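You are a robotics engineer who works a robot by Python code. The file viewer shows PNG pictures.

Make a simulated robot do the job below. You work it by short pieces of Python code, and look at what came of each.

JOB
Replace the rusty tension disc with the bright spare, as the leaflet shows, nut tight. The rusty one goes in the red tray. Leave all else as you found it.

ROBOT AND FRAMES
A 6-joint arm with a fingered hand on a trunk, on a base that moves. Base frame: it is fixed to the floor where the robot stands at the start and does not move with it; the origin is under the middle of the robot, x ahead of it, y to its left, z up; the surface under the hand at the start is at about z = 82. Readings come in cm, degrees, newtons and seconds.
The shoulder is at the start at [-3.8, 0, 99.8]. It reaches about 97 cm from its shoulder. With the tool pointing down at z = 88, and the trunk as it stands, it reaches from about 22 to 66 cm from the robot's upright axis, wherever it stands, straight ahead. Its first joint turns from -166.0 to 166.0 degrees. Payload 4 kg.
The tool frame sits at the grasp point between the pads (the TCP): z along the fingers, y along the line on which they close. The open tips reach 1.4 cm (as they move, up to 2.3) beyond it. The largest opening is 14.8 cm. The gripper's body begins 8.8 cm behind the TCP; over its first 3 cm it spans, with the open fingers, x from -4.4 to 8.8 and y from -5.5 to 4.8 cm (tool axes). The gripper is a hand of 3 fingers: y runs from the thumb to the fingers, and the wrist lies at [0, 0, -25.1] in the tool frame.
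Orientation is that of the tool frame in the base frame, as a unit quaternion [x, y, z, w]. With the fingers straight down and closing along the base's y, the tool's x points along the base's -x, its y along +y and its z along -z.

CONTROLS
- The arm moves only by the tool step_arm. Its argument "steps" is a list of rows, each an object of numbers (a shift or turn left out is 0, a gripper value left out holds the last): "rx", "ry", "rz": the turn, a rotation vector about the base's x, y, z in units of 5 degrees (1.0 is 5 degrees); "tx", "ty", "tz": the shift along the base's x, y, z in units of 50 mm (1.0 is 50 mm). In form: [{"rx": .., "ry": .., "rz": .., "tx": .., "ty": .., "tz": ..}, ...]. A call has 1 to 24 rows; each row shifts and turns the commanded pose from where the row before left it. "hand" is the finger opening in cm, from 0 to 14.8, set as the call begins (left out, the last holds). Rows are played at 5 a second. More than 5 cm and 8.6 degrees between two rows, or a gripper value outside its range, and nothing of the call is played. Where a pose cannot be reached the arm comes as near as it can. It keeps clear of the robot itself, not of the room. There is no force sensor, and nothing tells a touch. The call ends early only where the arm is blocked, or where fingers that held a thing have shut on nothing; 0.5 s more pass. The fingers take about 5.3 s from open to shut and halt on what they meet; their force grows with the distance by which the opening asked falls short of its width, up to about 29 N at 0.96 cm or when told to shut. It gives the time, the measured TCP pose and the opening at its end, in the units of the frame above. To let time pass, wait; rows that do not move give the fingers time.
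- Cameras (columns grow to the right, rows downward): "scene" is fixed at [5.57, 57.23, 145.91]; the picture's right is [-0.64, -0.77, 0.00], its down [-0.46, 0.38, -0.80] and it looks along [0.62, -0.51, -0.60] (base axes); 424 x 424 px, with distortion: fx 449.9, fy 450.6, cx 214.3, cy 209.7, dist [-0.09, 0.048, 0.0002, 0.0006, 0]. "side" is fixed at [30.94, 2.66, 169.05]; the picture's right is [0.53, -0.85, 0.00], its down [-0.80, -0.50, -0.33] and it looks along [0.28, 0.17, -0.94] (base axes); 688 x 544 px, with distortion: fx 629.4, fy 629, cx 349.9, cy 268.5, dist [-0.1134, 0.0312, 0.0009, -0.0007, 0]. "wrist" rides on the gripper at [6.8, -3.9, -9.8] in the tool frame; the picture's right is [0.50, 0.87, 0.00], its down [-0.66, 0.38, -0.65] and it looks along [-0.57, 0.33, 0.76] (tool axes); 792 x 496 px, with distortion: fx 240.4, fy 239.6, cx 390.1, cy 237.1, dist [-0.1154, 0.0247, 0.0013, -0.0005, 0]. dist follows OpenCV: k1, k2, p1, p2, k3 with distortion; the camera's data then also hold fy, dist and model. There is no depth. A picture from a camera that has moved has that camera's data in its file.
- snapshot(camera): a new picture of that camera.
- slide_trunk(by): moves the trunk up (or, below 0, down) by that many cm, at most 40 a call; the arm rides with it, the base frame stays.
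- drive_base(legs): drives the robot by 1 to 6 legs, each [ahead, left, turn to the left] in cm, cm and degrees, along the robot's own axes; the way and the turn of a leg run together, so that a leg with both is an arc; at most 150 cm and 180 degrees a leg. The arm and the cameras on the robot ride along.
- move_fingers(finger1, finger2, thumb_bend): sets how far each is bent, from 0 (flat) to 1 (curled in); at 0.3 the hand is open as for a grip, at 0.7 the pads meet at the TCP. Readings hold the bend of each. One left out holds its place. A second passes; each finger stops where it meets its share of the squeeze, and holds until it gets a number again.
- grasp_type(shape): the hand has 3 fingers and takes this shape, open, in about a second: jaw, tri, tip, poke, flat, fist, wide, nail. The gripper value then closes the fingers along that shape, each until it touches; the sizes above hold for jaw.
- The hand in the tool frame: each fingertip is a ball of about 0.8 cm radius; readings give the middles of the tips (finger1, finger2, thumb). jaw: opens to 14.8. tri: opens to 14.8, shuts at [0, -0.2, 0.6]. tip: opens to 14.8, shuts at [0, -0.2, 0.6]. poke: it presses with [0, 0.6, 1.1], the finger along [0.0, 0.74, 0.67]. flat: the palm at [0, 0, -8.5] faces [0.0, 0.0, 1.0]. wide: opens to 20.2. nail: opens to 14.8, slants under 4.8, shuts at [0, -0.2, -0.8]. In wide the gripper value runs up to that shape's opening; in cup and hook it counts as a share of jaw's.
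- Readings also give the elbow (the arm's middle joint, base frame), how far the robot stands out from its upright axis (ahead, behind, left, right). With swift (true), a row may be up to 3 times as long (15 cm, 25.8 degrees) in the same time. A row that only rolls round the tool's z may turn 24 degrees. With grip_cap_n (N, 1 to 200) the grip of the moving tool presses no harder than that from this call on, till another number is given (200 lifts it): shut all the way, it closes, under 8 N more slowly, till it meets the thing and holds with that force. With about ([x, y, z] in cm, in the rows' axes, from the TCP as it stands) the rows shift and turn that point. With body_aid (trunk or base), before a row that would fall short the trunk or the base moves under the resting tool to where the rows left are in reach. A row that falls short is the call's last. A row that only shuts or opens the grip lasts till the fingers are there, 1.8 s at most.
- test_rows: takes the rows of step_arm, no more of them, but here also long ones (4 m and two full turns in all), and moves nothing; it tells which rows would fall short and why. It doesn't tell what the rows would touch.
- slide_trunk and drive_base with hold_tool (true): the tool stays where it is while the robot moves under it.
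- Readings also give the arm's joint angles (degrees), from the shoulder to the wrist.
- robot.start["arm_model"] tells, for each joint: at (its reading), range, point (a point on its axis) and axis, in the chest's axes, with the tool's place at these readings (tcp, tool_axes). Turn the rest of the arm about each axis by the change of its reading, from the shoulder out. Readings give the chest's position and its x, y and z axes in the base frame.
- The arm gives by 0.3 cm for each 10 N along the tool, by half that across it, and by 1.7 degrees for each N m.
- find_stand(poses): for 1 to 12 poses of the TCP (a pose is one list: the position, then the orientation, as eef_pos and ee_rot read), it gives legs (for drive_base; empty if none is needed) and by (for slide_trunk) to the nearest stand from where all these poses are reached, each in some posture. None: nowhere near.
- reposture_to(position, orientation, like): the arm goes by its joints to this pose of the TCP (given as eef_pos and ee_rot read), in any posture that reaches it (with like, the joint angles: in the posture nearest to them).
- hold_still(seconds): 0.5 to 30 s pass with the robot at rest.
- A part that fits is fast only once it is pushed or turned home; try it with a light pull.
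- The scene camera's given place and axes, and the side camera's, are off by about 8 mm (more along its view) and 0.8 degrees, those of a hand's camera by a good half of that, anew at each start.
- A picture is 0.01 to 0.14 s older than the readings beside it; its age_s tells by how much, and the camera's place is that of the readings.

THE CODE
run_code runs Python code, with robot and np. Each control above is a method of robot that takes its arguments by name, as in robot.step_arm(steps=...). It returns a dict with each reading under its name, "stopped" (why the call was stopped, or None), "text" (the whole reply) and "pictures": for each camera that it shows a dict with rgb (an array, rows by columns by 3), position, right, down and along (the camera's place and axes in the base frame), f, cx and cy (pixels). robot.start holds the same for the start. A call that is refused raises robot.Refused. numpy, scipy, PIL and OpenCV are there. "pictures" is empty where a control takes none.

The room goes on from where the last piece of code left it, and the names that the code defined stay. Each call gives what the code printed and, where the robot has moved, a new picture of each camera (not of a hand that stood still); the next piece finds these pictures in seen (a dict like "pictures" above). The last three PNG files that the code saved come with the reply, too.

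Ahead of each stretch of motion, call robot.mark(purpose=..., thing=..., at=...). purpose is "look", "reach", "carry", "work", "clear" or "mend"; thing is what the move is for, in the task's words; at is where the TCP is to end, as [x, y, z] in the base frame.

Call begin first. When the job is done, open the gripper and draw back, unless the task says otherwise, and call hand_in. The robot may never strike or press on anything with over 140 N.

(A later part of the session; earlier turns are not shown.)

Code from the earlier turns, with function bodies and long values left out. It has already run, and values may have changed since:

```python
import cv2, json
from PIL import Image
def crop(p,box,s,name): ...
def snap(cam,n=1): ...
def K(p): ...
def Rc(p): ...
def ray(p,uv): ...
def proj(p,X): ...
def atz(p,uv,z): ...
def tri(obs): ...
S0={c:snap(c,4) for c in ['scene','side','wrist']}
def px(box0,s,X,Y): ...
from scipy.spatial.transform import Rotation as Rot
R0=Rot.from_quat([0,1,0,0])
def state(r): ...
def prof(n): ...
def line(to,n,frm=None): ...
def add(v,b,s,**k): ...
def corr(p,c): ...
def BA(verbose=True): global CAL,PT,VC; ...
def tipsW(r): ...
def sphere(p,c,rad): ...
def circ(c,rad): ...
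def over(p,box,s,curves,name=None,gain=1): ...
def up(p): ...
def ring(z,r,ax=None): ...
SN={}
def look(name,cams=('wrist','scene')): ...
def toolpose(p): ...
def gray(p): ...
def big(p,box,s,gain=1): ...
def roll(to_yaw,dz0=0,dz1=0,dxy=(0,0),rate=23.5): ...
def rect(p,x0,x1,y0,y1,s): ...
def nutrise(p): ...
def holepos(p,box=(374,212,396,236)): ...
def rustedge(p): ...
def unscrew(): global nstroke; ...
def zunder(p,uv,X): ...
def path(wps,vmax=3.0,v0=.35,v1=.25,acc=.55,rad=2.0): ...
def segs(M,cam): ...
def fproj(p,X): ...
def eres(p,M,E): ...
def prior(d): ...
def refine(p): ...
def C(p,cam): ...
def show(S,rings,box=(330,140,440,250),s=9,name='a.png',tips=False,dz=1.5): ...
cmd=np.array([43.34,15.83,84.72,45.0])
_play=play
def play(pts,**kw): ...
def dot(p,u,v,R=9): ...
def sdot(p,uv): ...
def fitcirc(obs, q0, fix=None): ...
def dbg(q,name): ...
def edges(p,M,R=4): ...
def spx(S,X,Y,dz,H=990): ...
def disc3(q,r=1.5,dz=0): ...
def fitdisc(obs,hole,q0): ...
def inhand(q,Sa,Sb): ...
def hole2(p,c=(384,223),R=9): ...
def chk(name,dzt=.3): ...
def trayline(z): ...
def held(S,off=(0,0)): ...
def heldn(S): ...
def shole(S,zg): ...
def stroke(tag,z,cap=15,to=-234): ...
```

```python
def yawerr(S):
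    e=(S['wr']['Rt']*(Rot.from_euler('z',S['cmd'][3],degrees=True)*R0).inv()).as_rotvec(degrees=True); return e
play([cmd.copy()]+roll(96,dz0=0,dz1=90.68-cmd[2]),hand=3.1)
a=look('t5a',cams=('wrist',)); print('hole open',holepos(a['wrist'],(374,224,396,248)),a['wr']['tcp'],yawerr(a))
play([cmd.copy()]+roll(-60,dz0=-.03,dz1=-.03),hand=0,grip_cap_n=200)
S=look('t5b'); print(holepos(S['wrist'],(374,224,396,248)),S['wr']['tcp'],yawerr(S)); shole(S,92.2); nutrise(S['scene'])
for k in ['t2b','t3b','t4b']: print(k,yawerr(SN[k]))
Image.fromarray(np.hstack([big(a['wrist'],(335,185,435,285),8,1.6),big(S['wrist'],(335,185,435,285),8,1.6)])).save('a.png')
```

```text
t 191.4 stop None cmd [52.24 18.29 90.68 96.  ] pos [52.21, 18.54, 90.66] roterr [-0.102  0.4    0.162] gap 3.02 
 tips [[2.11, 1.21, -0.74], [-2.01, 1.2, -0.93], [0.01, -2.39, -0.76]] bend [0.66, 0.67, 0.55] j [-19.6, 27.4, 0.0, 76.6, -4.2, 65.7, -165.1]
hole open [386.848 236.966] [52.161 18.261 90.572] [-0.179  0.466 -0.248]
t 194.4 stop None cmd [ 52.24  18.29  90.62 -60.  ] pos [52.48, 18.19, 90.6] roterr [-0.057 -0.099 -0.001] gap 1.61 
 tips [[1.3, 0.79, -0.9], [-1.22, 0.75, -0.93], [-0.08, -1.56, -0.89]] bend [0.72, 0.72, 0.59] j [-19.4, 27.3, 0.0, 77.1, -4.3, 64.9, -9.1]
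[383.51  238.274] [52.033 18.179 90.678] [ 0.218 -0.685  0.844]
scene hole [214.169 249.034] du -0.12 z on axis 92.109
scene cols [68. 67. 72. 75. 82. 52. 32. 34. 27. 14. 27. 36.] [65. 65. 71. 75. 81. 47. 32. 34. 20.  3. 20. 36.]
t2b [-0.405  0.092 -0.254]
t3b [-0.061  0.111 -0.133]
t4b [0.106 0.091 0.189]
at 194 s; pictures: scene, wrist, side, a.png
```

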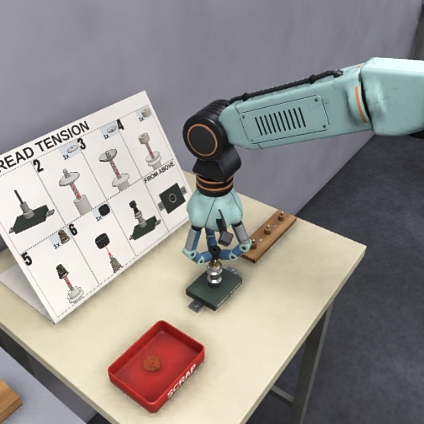

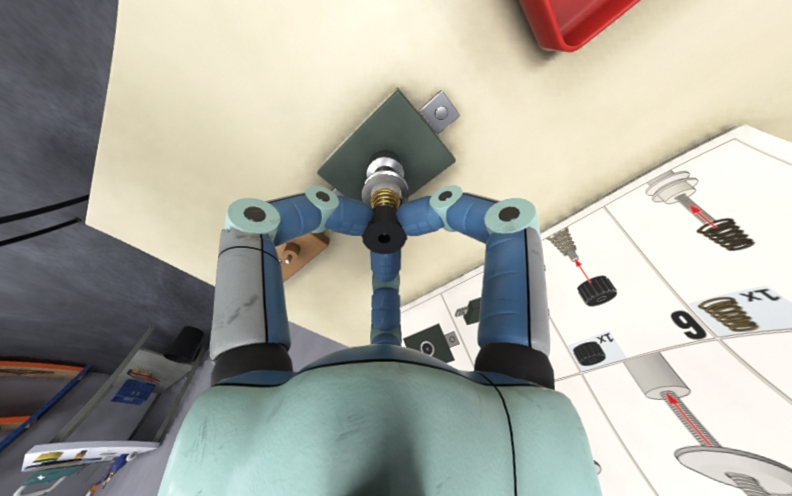

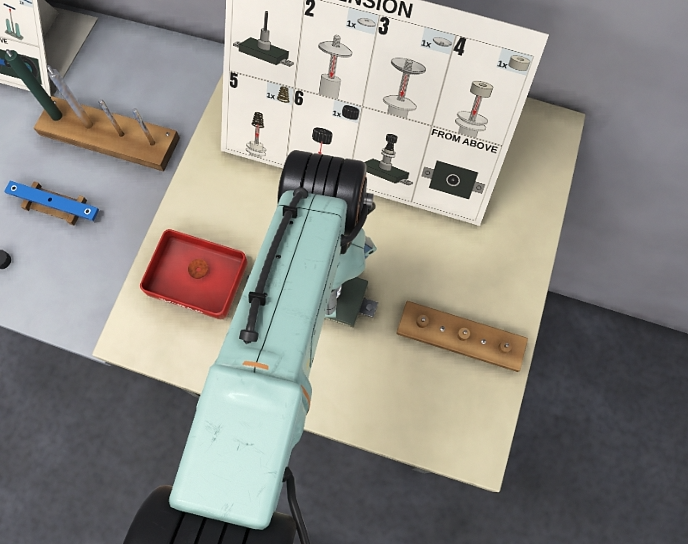

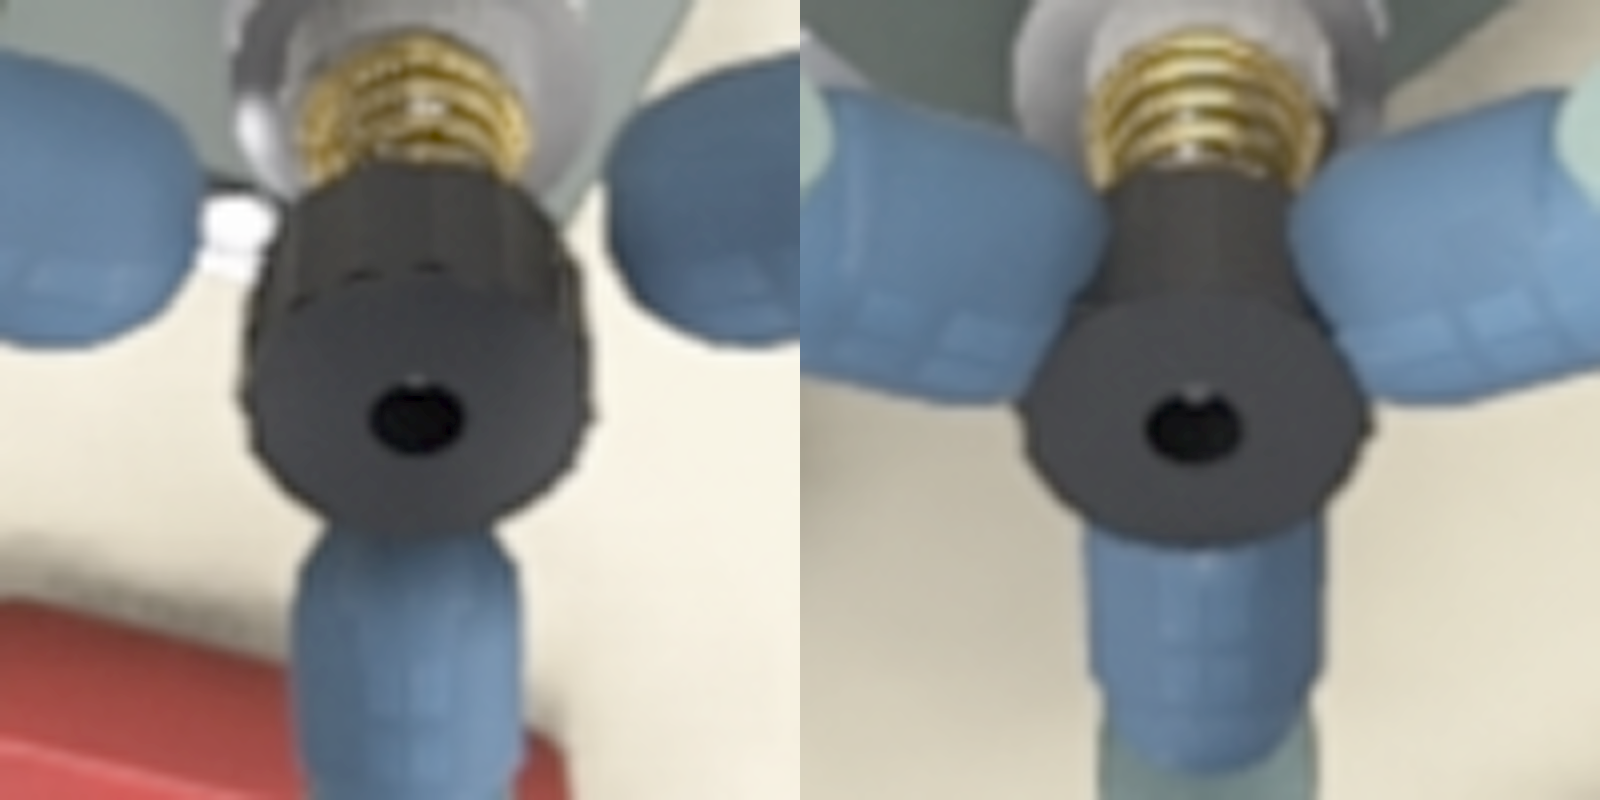

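```python
def ribs(S,name=None):
    p=S['wrist']; h=holepos(p,(374,228,396,250)); g=gray(p).astype(np.float32)
    q=S['wr']; zt=92.11; c=atz(q,h,zt)
    az0=210+S['cmd'][3]  # camera azimuth
    A=np.arange(0,360,1.0); Rr=np.arange(.9,1.35,.005)
    P_=np.array([[c[0]+r*np.cos(np.radians(az0+a)),c[1]+r*np.sin(np.radians(az0+a)),zt-.08] for r in Rr for a in A])
    uv=proj(q,P_).reshape(len(Rr),len(A),2).astype(np.float32)
    return cv2.remap(p['rgb'],uv[...,0],uv[...,1],cv2.INTER_CUBIC)
play([cmd+[0,0,0,-56*s] for s in prof(6)])
S=look('t5c'); print(holepos(S['wrist'],(374,224,396,248)),S['wr']['tcp'],yawerr(S)); shole(S,92.2); nutrise(S['scene'])
Image.fromarray(np.hstack([big(SN['t5b']['wrist'],(335,185,435,285),8,1.6),big(S['wrist'],(335,185,435,285),8,1.6)])).save('a.png')
im=np.vstack([ribs(SN[k]) for k in ['t5a','t5b','t5c']]); Image.fromarray(cv2.resize(im,None,fx=4,fy=3,interpolation=cv2.INTER_CUBIC)).save('b.png')
```

```text
t 196.0 stop None cmd [  52.24   18.29   90.62 -116.  ] pos [52.29, 18.02, 90.61] roterr [ 0.316 -0.073 -0.147] gap 1.61 
 tips [[1.3, 0.79, -0.9], [-1.22, 0.75, -0.93], [-0.08, -1.56, -0.89]] bend [0.72, 0.72, 0.59] j [-19.3, 27.0, 0.0, 77.6, -4.1, 64.5, 46.8]
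[384.043 238.252] [52.185 18.084 90.421] [ 0.138 -0.041  0.641]
scene hole [214.161 249.161] du -0.13 z on axis 92.079
scene cols [170. 165. 164. 163. 169.  89.  33.  33.  27.  14.  27.  36.] [173. 169. 165. 164. 170.  76.  27.  32.  21.   2.  17.  35.]
at 196 s; pictures: scene, wrist, side, a.png, b.png
```

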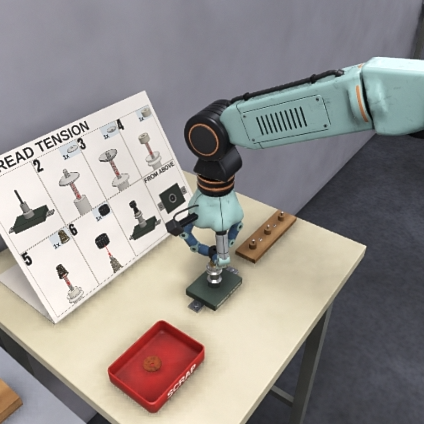

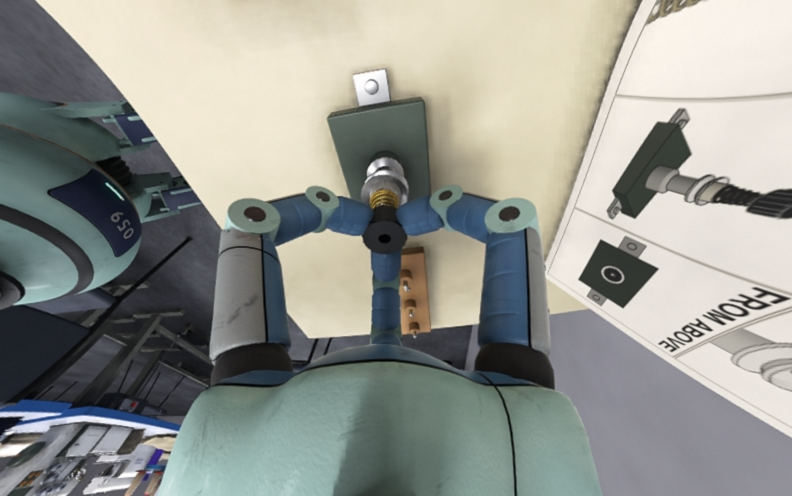

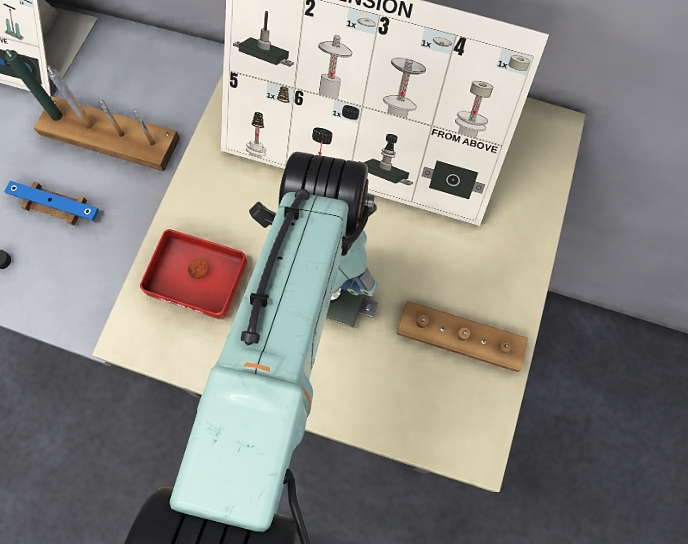

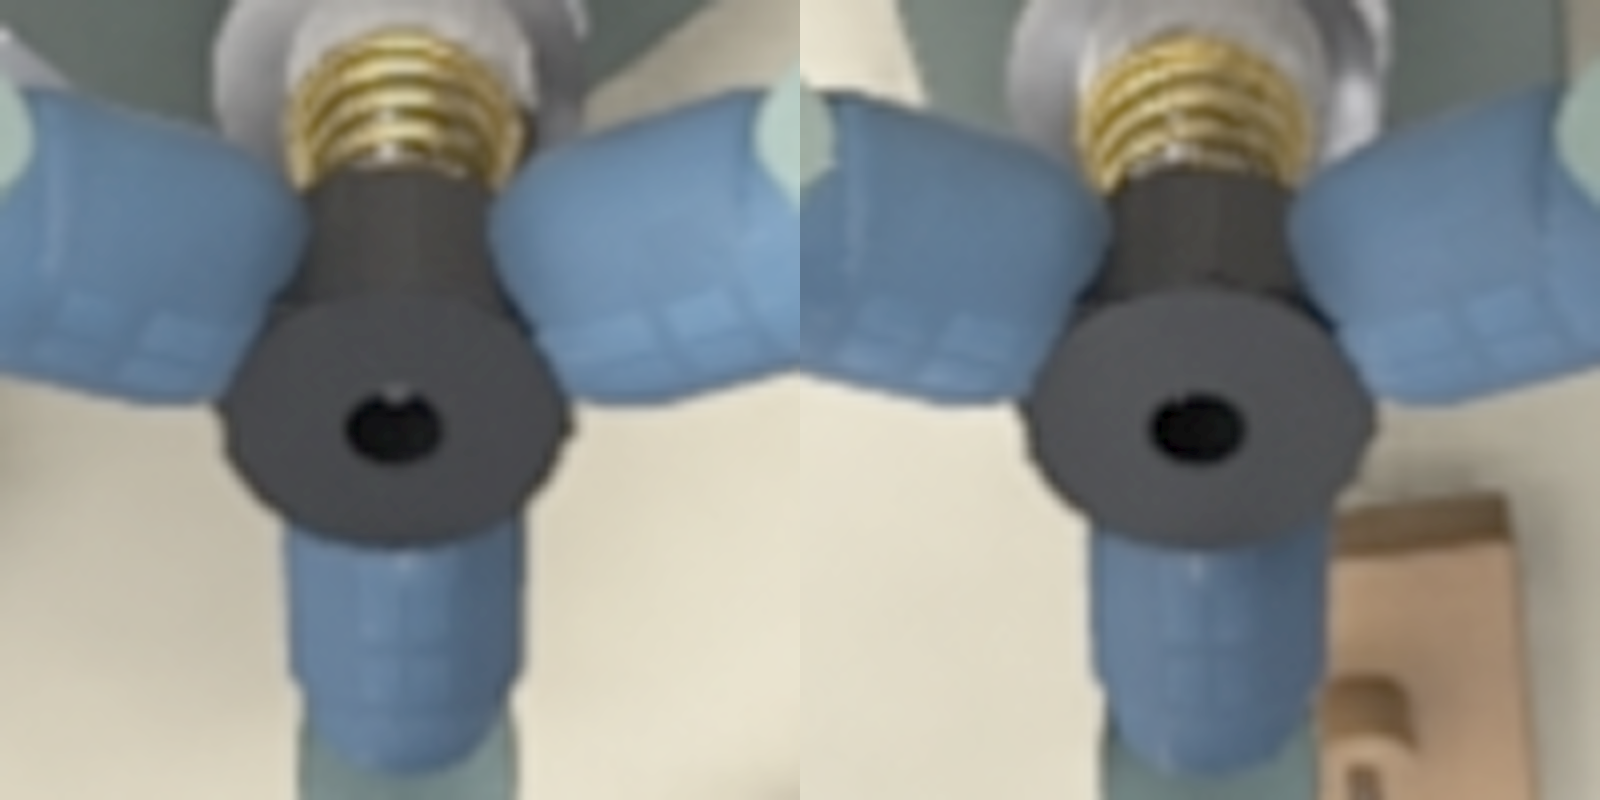

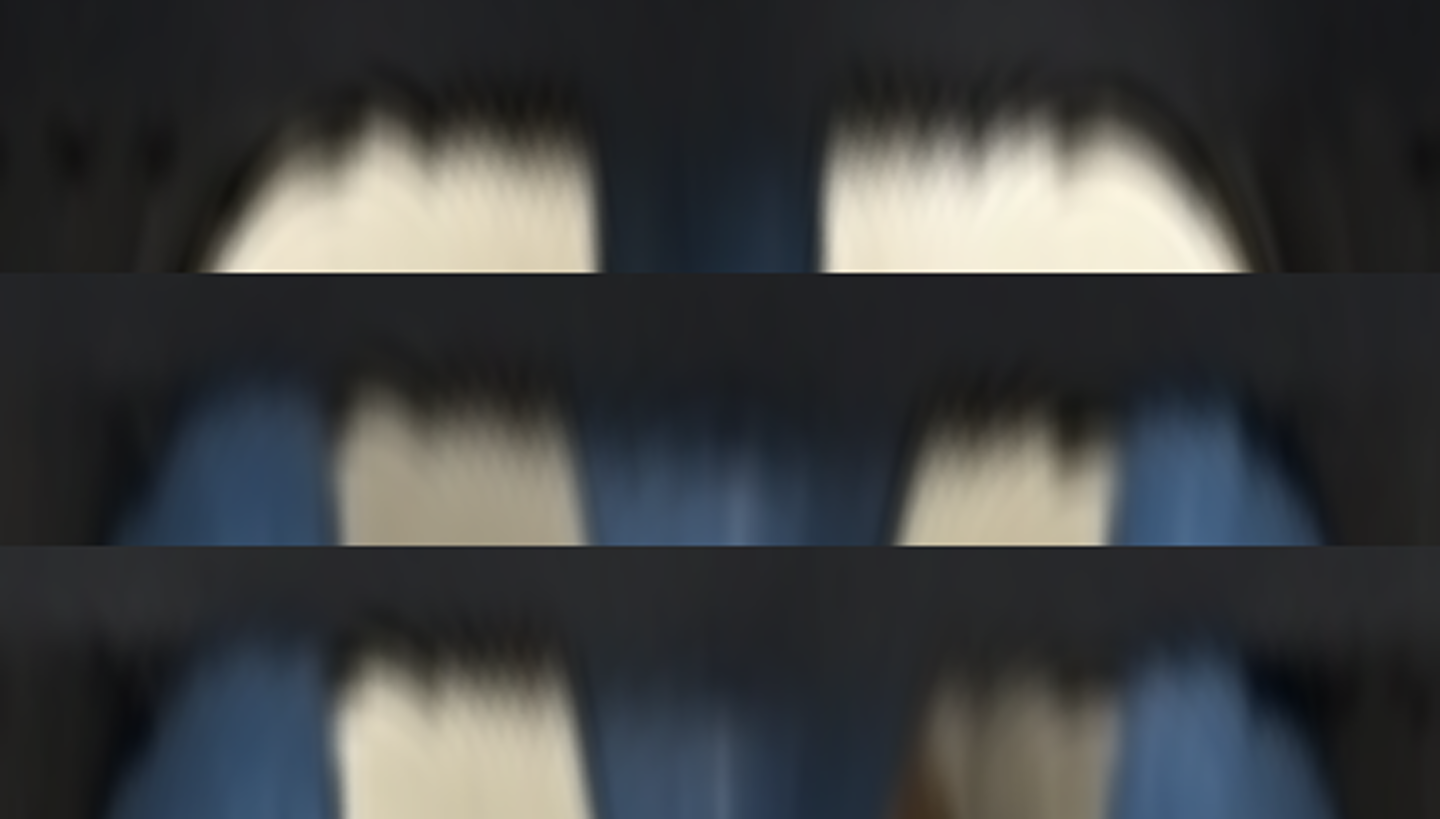

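```python
r=_play([cmd+[0,0,-.02*s,-56*s] for s in prof(6)])
S=look('t5d'); print(holepos(S['wrist'],(374,224,396,248)),S['wr']['tcp'],yawerr(S)); shole(S,92.2); nutrise(S['scene'])
Image.fromarray(np.hstack([big(SN['t5c']['wrist'],(335,185,435,285),8,1.6),big(S['wrist'],(335,185,435,285),8,1.6)])).save('a.png')
im=np.vstack([ribs(SN[k]) for k in ['t5b','t5c','t5d']]); Image.fromarray(cv2.resize(im,None,fx=4,fy=3,interpolation=cv2.INTER_CUBIC)).save('b.png')
```

```text
t 197.5 stop None cmd [  52.24   18.29   90.6  -172.  ] pos [52.05, 18.27, 90.46] roterr [ 0.138 -0.335 -0.204] gap 1.59 
 tips [[1.36, 0.79, -0.83], [-1.22, 0.75, -0.93], [-0.08, -1.56, -0.89]] bend [0.72, 0.72, 0.59] j [-19.5, 26.8, 0.0, 78.0, -4.3, 64.2, 103.2]
[384.325 238.085] [52.299 18.123 90.492] [ 0.053 -0.159  0.446]
scene hole [214.222 249.159] du -0.07 z on axis 92.08
scene cols [65. 68. 69. 75. 78. 58. 32. 31. 26. 14. 25. 36.] [89. 71. 66. 69. 75. 52. 32. 32. 22.  3. 18. 35.]
at 197 s; pictures: scene, wrist, side, a.png, b.png
```

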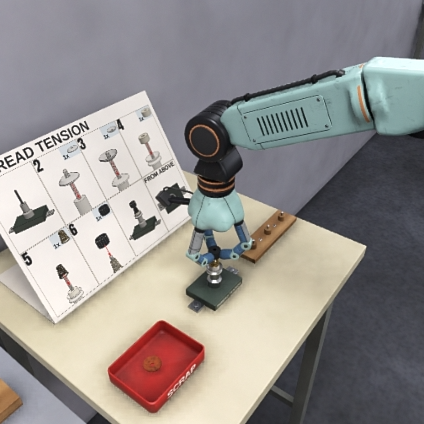

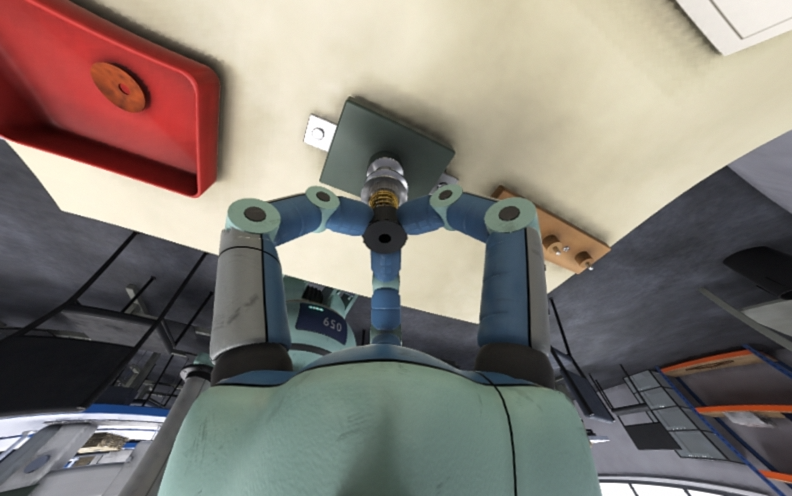

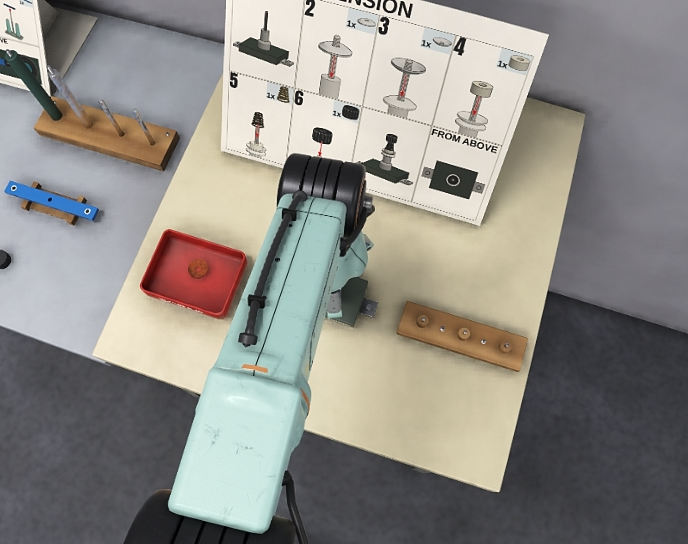

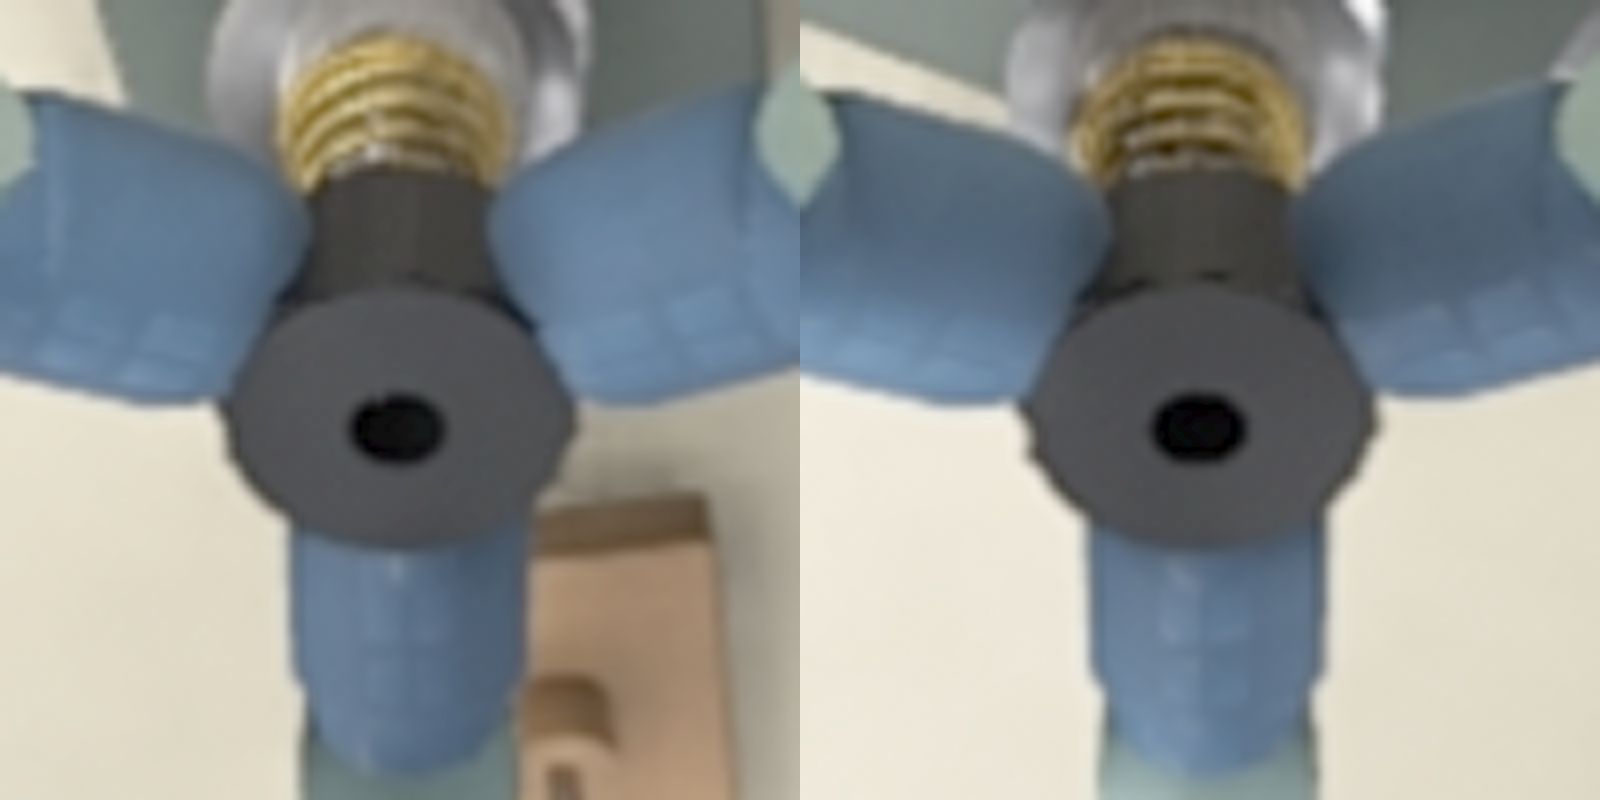

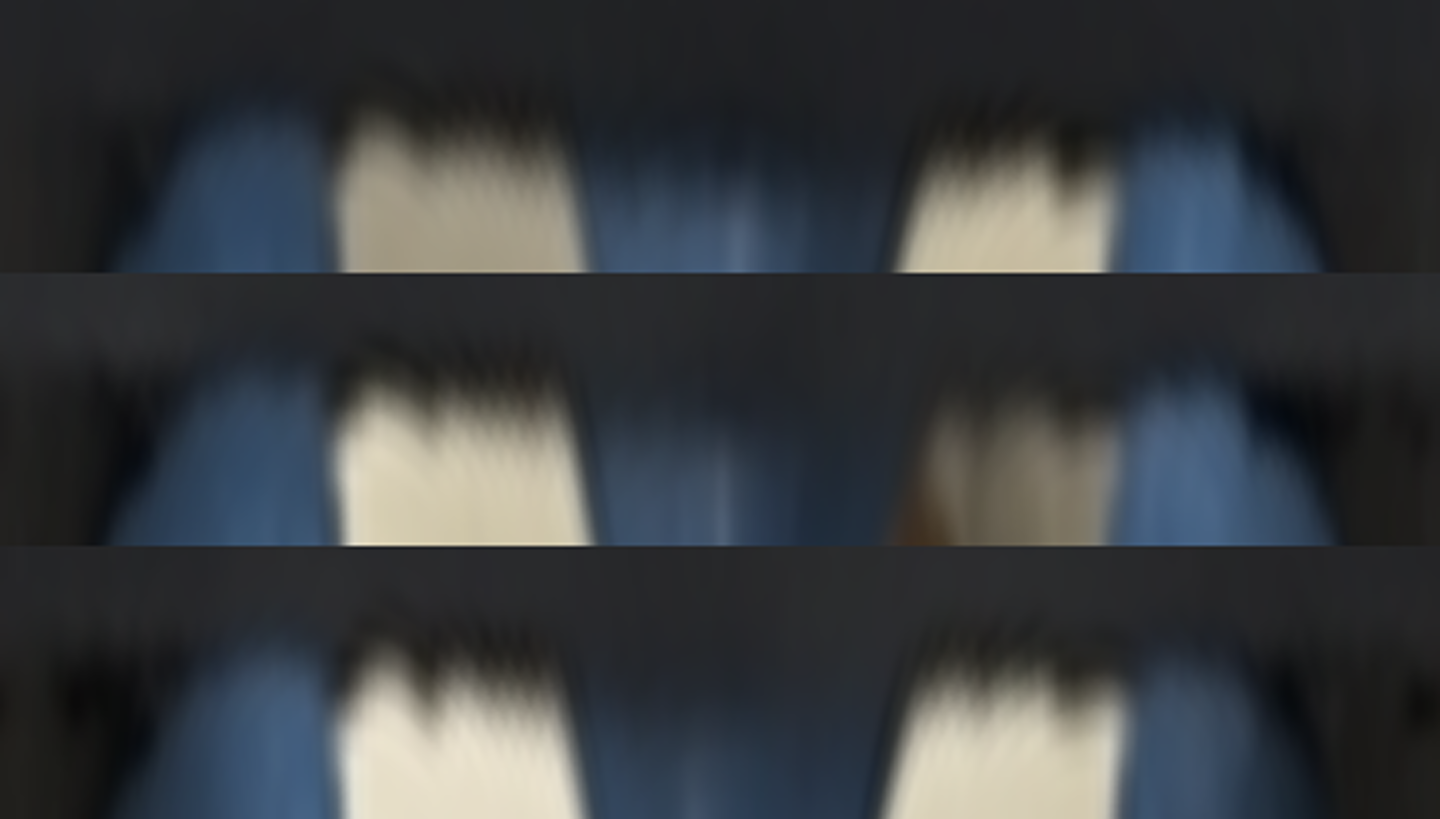

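```python
def edgeh(p):
    g=gray(p); out=[]
    for c in range(210,216):
        col=g[241:248,c] if c>=212 else g[242:249,c]
        hi=np.median(g[240:243,c]) if c>=212 else np.median(g[241:243,c]); lo=34
        out.append(np.clip((col-lo)/(hi-lo),0,1).sum())
    return np.array(out)
for k in ['n0','n1','n2','n4','n4b','u2a','u3a','u4a','m5','t2b','t3b','t4b','t5c']:
    e=edgeh(SN[k]['scene']); print(k,SN[k]['cmd'][3],e.round(2),e[1:5].mean().round(3),e.mean().round(3))
ims=[big(SN[k]['scene'],(200,236,230,280),12,1.3) for k in ['n0','t5b','t5c','t5d']]+[big(S0['scene'],(200,236,230,280),12,1.3)]
Image.fromarray(np.hstack(ims)).save('a.png')
```

```text
n0 -234.0 [4.57 3.92 4.69 4.41 4.25 4.27] 4.318 4.352
n1 -234.0 [4.59 3.92 4.68 4.41 4.3  4.26] 4.327 4.361
n2 -114.0 [4.23 3.87 4.48 4.31 4.28 4.26] 4.236 4.238
n4 -233.99999999999994 [3.92 3.66 4.32 4.17 4.06 4.16] 4.051 4.047
n4b -233.99999999999994 [3.96 3.64 4.28 4.12 4.03 4.17] 4.019 4.033
u2a -233.99999999999994 [3.78 3.25 4.01 3.75 3.72 3.7 ] 3.682 3.701
u3a -233.99999999999994 [3.39 2.92 3.46 3.4  3.37 3.42] 3.286 3.326
u4a -233.99999999999994 [3.01 2.52 3.26 3.07 2.93 2.88] 2.947 2.946
m5 -233.99999999999994 [3.18 2.51 3.35 3.23 3.2  3.23] 3.072 3.116
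t2b -233.99999999999994 [3.37 3.07 3.67 3.49 3.48 3.46] 3.426 3.422
t3b -233.99999999999994 [3.98 3.33 4.07 4.01 3.83 3.8 ] 3.809 3.837
t4b -233.99999999999994 [4.23 3.86 4.42 4.26 4.16 4.08] 4.173 4.166
t5c -116.00000000000001 [4.6  4.03 4.68 4.4  4.24 4.47] 4.337 4.403
at 197 s; pictures: a.png
```

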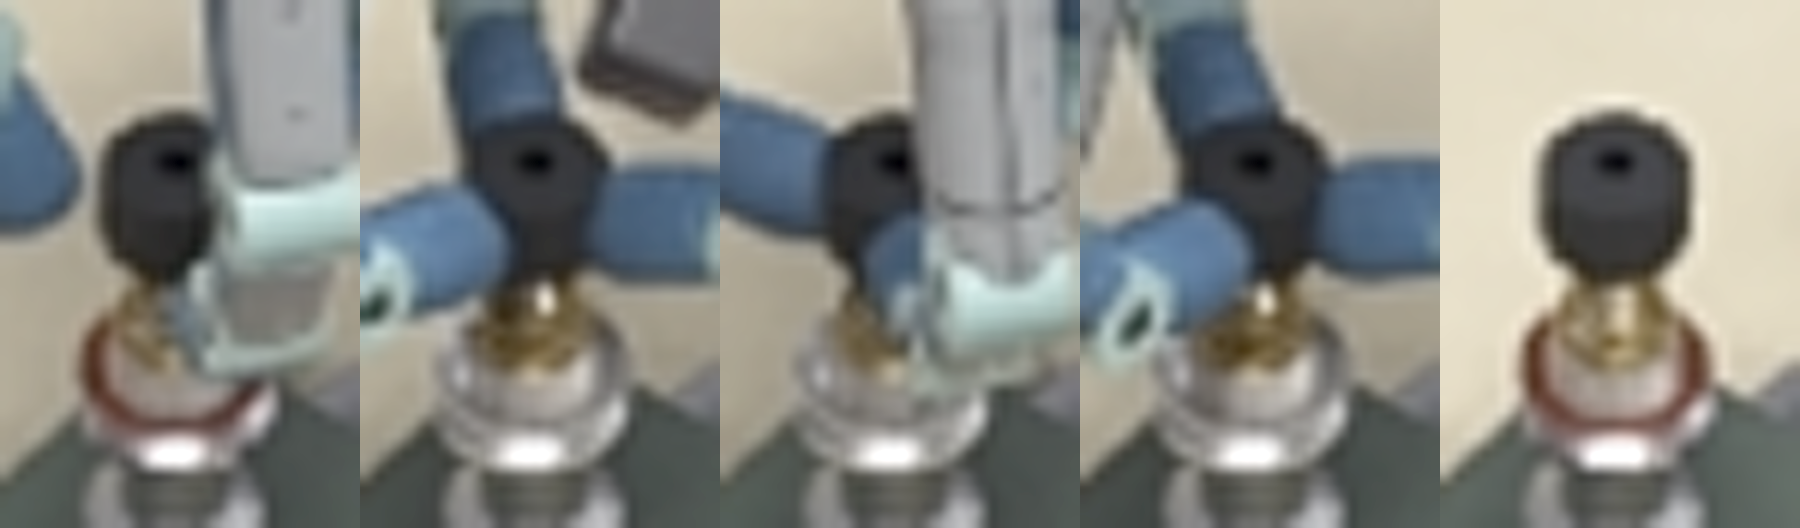

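```python
r=_play([cmd+[0,0,-.01*s,-57*s] for s in prof(6)])
S=look('t5e'); print(holepos(S['wrist'],(374,224,396,248)),S['wr']['tcp'],yawerr(S)); shole(S,92.2); nutrise(S['scene']); print(edgeh(S['scene']),edgeh(S['scene']).mean())
Image.fromarray(np.hstack([big(SN['t5d']['wrist'],(335,185,435,285),8,1.6),big(S['wrist'],(335,185,435,285),8,1.6)])).save('a.png')
im=np.vstack([ribs(SN[k]) for k in ['t5c','t5d','t5e']]); Image.fromarray(cv2.resize(im,None,fx=4,fy=3,interpolation=cv2.INTER_CUBIC)).save('b.png')
```

```text
t 199.0 stop None cmd [  52.24   18.29   90.59 -229.  ] pos [52.21, 18.22, 90.55] roterr [ 0.     0.    -0.182] gap 1.59 
 tips [[1.38, 0.76, -0.85], [-1.36, 0.68, -0.84], [-0.08, -1.56, -0.89]] bend [0.72, 0.72, 0.59] j [-19.4, 27.0, 0.0, 77.7, -4.2, 64.6, 160.1]
[384.184 237.781] [52.031 18.196 90.492] [-0.003 -0.168  0.777]
scene hole [214.139 249.291] du -0.15 z on axis 92.049
scene cols [169. 168. 166. 166. 172. 116.  39.  29.  27.  13.  19.  33.] [169. 167. 165. 165. 168. 100.  34.  30.  22.   2.  12.  30.]
[4.675 4.183 4.881 4.619 4.466 4.451] 4.546069689249429
at 199 s; pictures: scene, wrist, side, a.png, b.png
```

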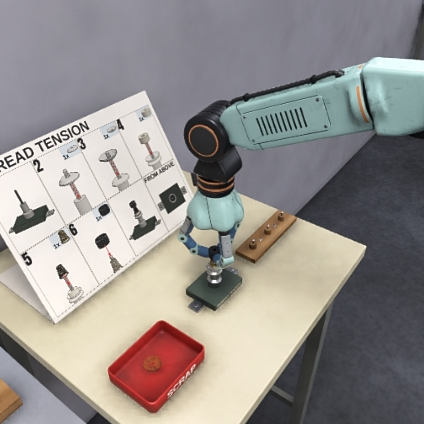

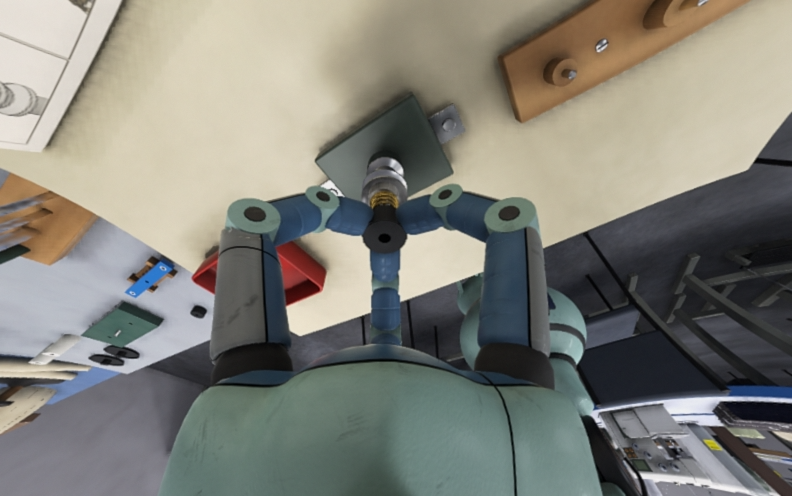

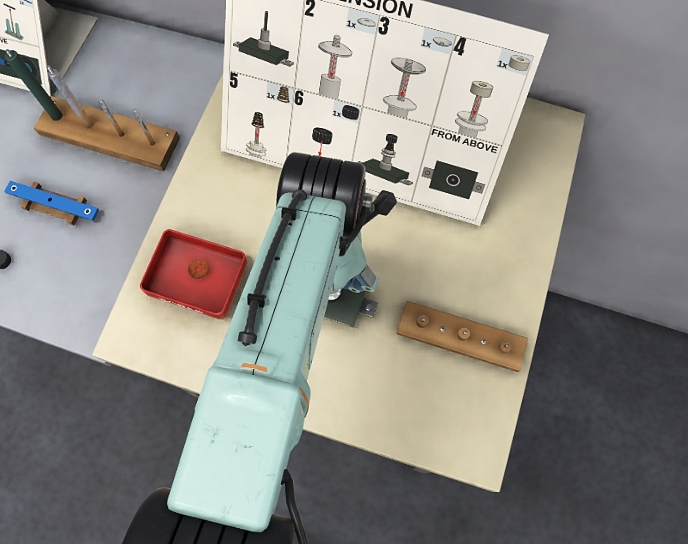

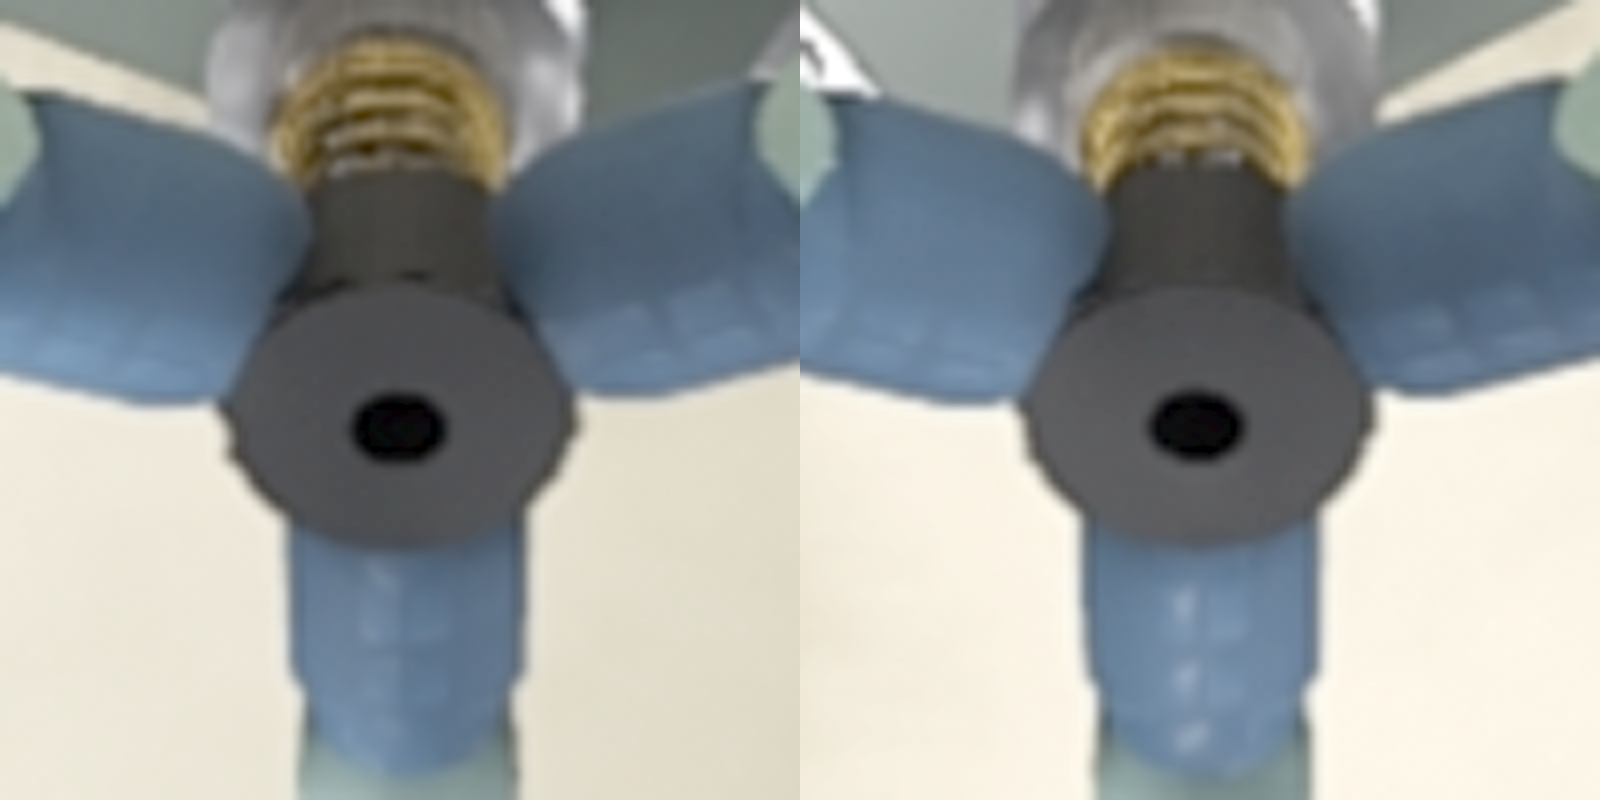

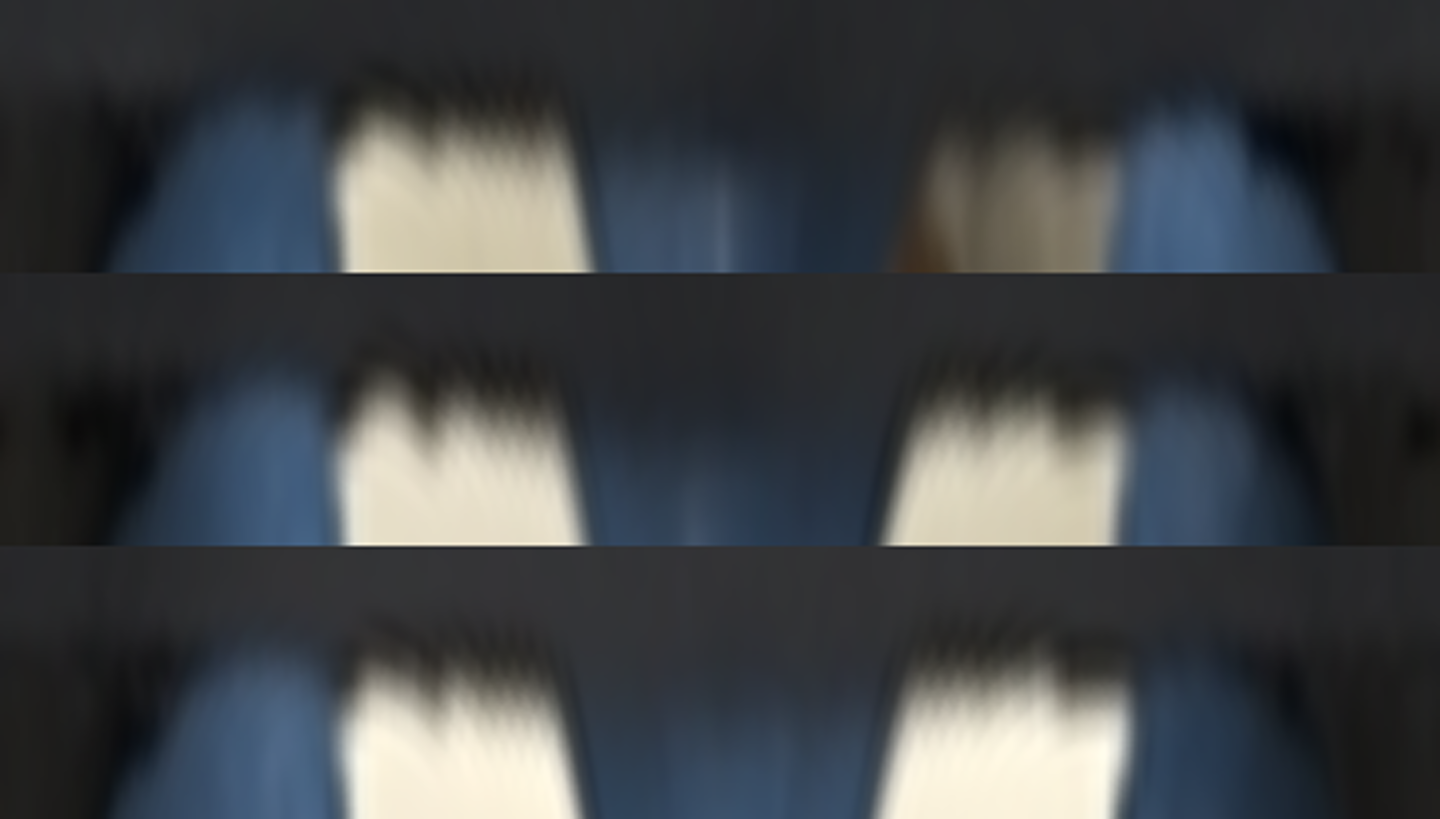

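```python
def ribprof(S):
    im=ribs(S).astype(float).mean(2); lo=35; hi=im[-12:].mean(0)
    return .9+.005*np.clip((hi-im)/(hi-lo),0,1).sum(0)
def ribphase(S):
    pr=ribprof(S); out=[]
    for a0,a1 in [(92,137),(232,277)]:
        A=np.arange(a0,a1); y=pr[a0:a1]; M=np.c_[np.ones(len(A)),A-A.mean(),np.cos(np.radians(16*A)),np.sin(np.radians(16*A))]
        c=np.linalg.lstsq(M,y,rcond=None)[0]; out.append((round(np.degrees(np.arctan2(c[3],c[2]))/16,1),round(np.hypot(c[2],c[3]),3)))
    return out
for k in ['t5a','t5b','t5c','t5d','t5e']: print(k,ribphase(SN[k]))
def knuck(S):
    g=gray(S['wrist']); o=[]
    for (u,v,R) in [(254,214,13),(322,197,7),(446,196,7),(511,214,13)]:
        gg=g[v-R:v+R+1,u-R:u+R+1]; ys,xs=np.mgrid[v-R:v+R+1,u-R:u+R+1]
        m=((xs-u)**2+((ys-v)*1.2)**2<R*R); th=(np.percentile(gg[m],90)+np.percentile(gg[m],10))/2
        w=np.clip((th-gg)/30+.5,0,1)*m; o+= [(w*xs).sum()/w.sum(),(w*ys).sum()/w.sum()]
    return np.array(o).round(2)
for k in ['t3b','t4b','t5b','t5c','t5d','t5e']: print(k,knuck(SN[k]))
ims=[big(SN[k]['scene'],(200,236,230,280),12,1.3) for k in ['n0','t4b','t5c','t5e']]+[big(S0['scene'],(200,236,230,280),12,1.3)]
Image.fromarray(np.hstack(ims)).save('a.png')
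Image.fromarray(np.hstack([big(SN[k]['wrist'],(350,145,420,255),8,1.3) for k in ['t3b','t4b','t5e']])).save('b.png')
```

```text
t5a [(np.float64(-5.2), np.float64(0.011)), (np.float64(-3.1), np.float64(0.012))]
t5b [(np.float64(-5.3), np.float64(0.01)), (np.float64(-2.8), np.float64(0.011))]
t5c [(np.float64(-6.1), np.float64(0.007)), (np.float64(-2.5), np.float64(0.019))]
t5d [(np.float64(-5.6), np.float64(0.014)), (np.float64(-2.1), np.float64(0.01))]
t5e [(np.float64(-5.7), np.float64(0.007)), (np.float64(-0.9), np.float64(0.007))]
t3b [254.2  213.87 322.39 196.19 446.6  195.66 511.57 213.64]
t4b [253.35 213.76 322.07 196.12 446.72 195.25 512.56 213.1 ]
t5b [254.46 213.78 322.57 196.1  445.06 195.19 508.57 213.53]
t5c [254.81 213.64 322.65 196.14 445.19 195.   508.77 213.33]
t5d [254.63 213.94 322.53 196.26 445.02 194.72 508.81 213.2 ]
t5e [254.58 213.94 322.48 196.16 444.81 194.5  508.75 212.96]
at 199 s; pictures: a.png, b.png
```

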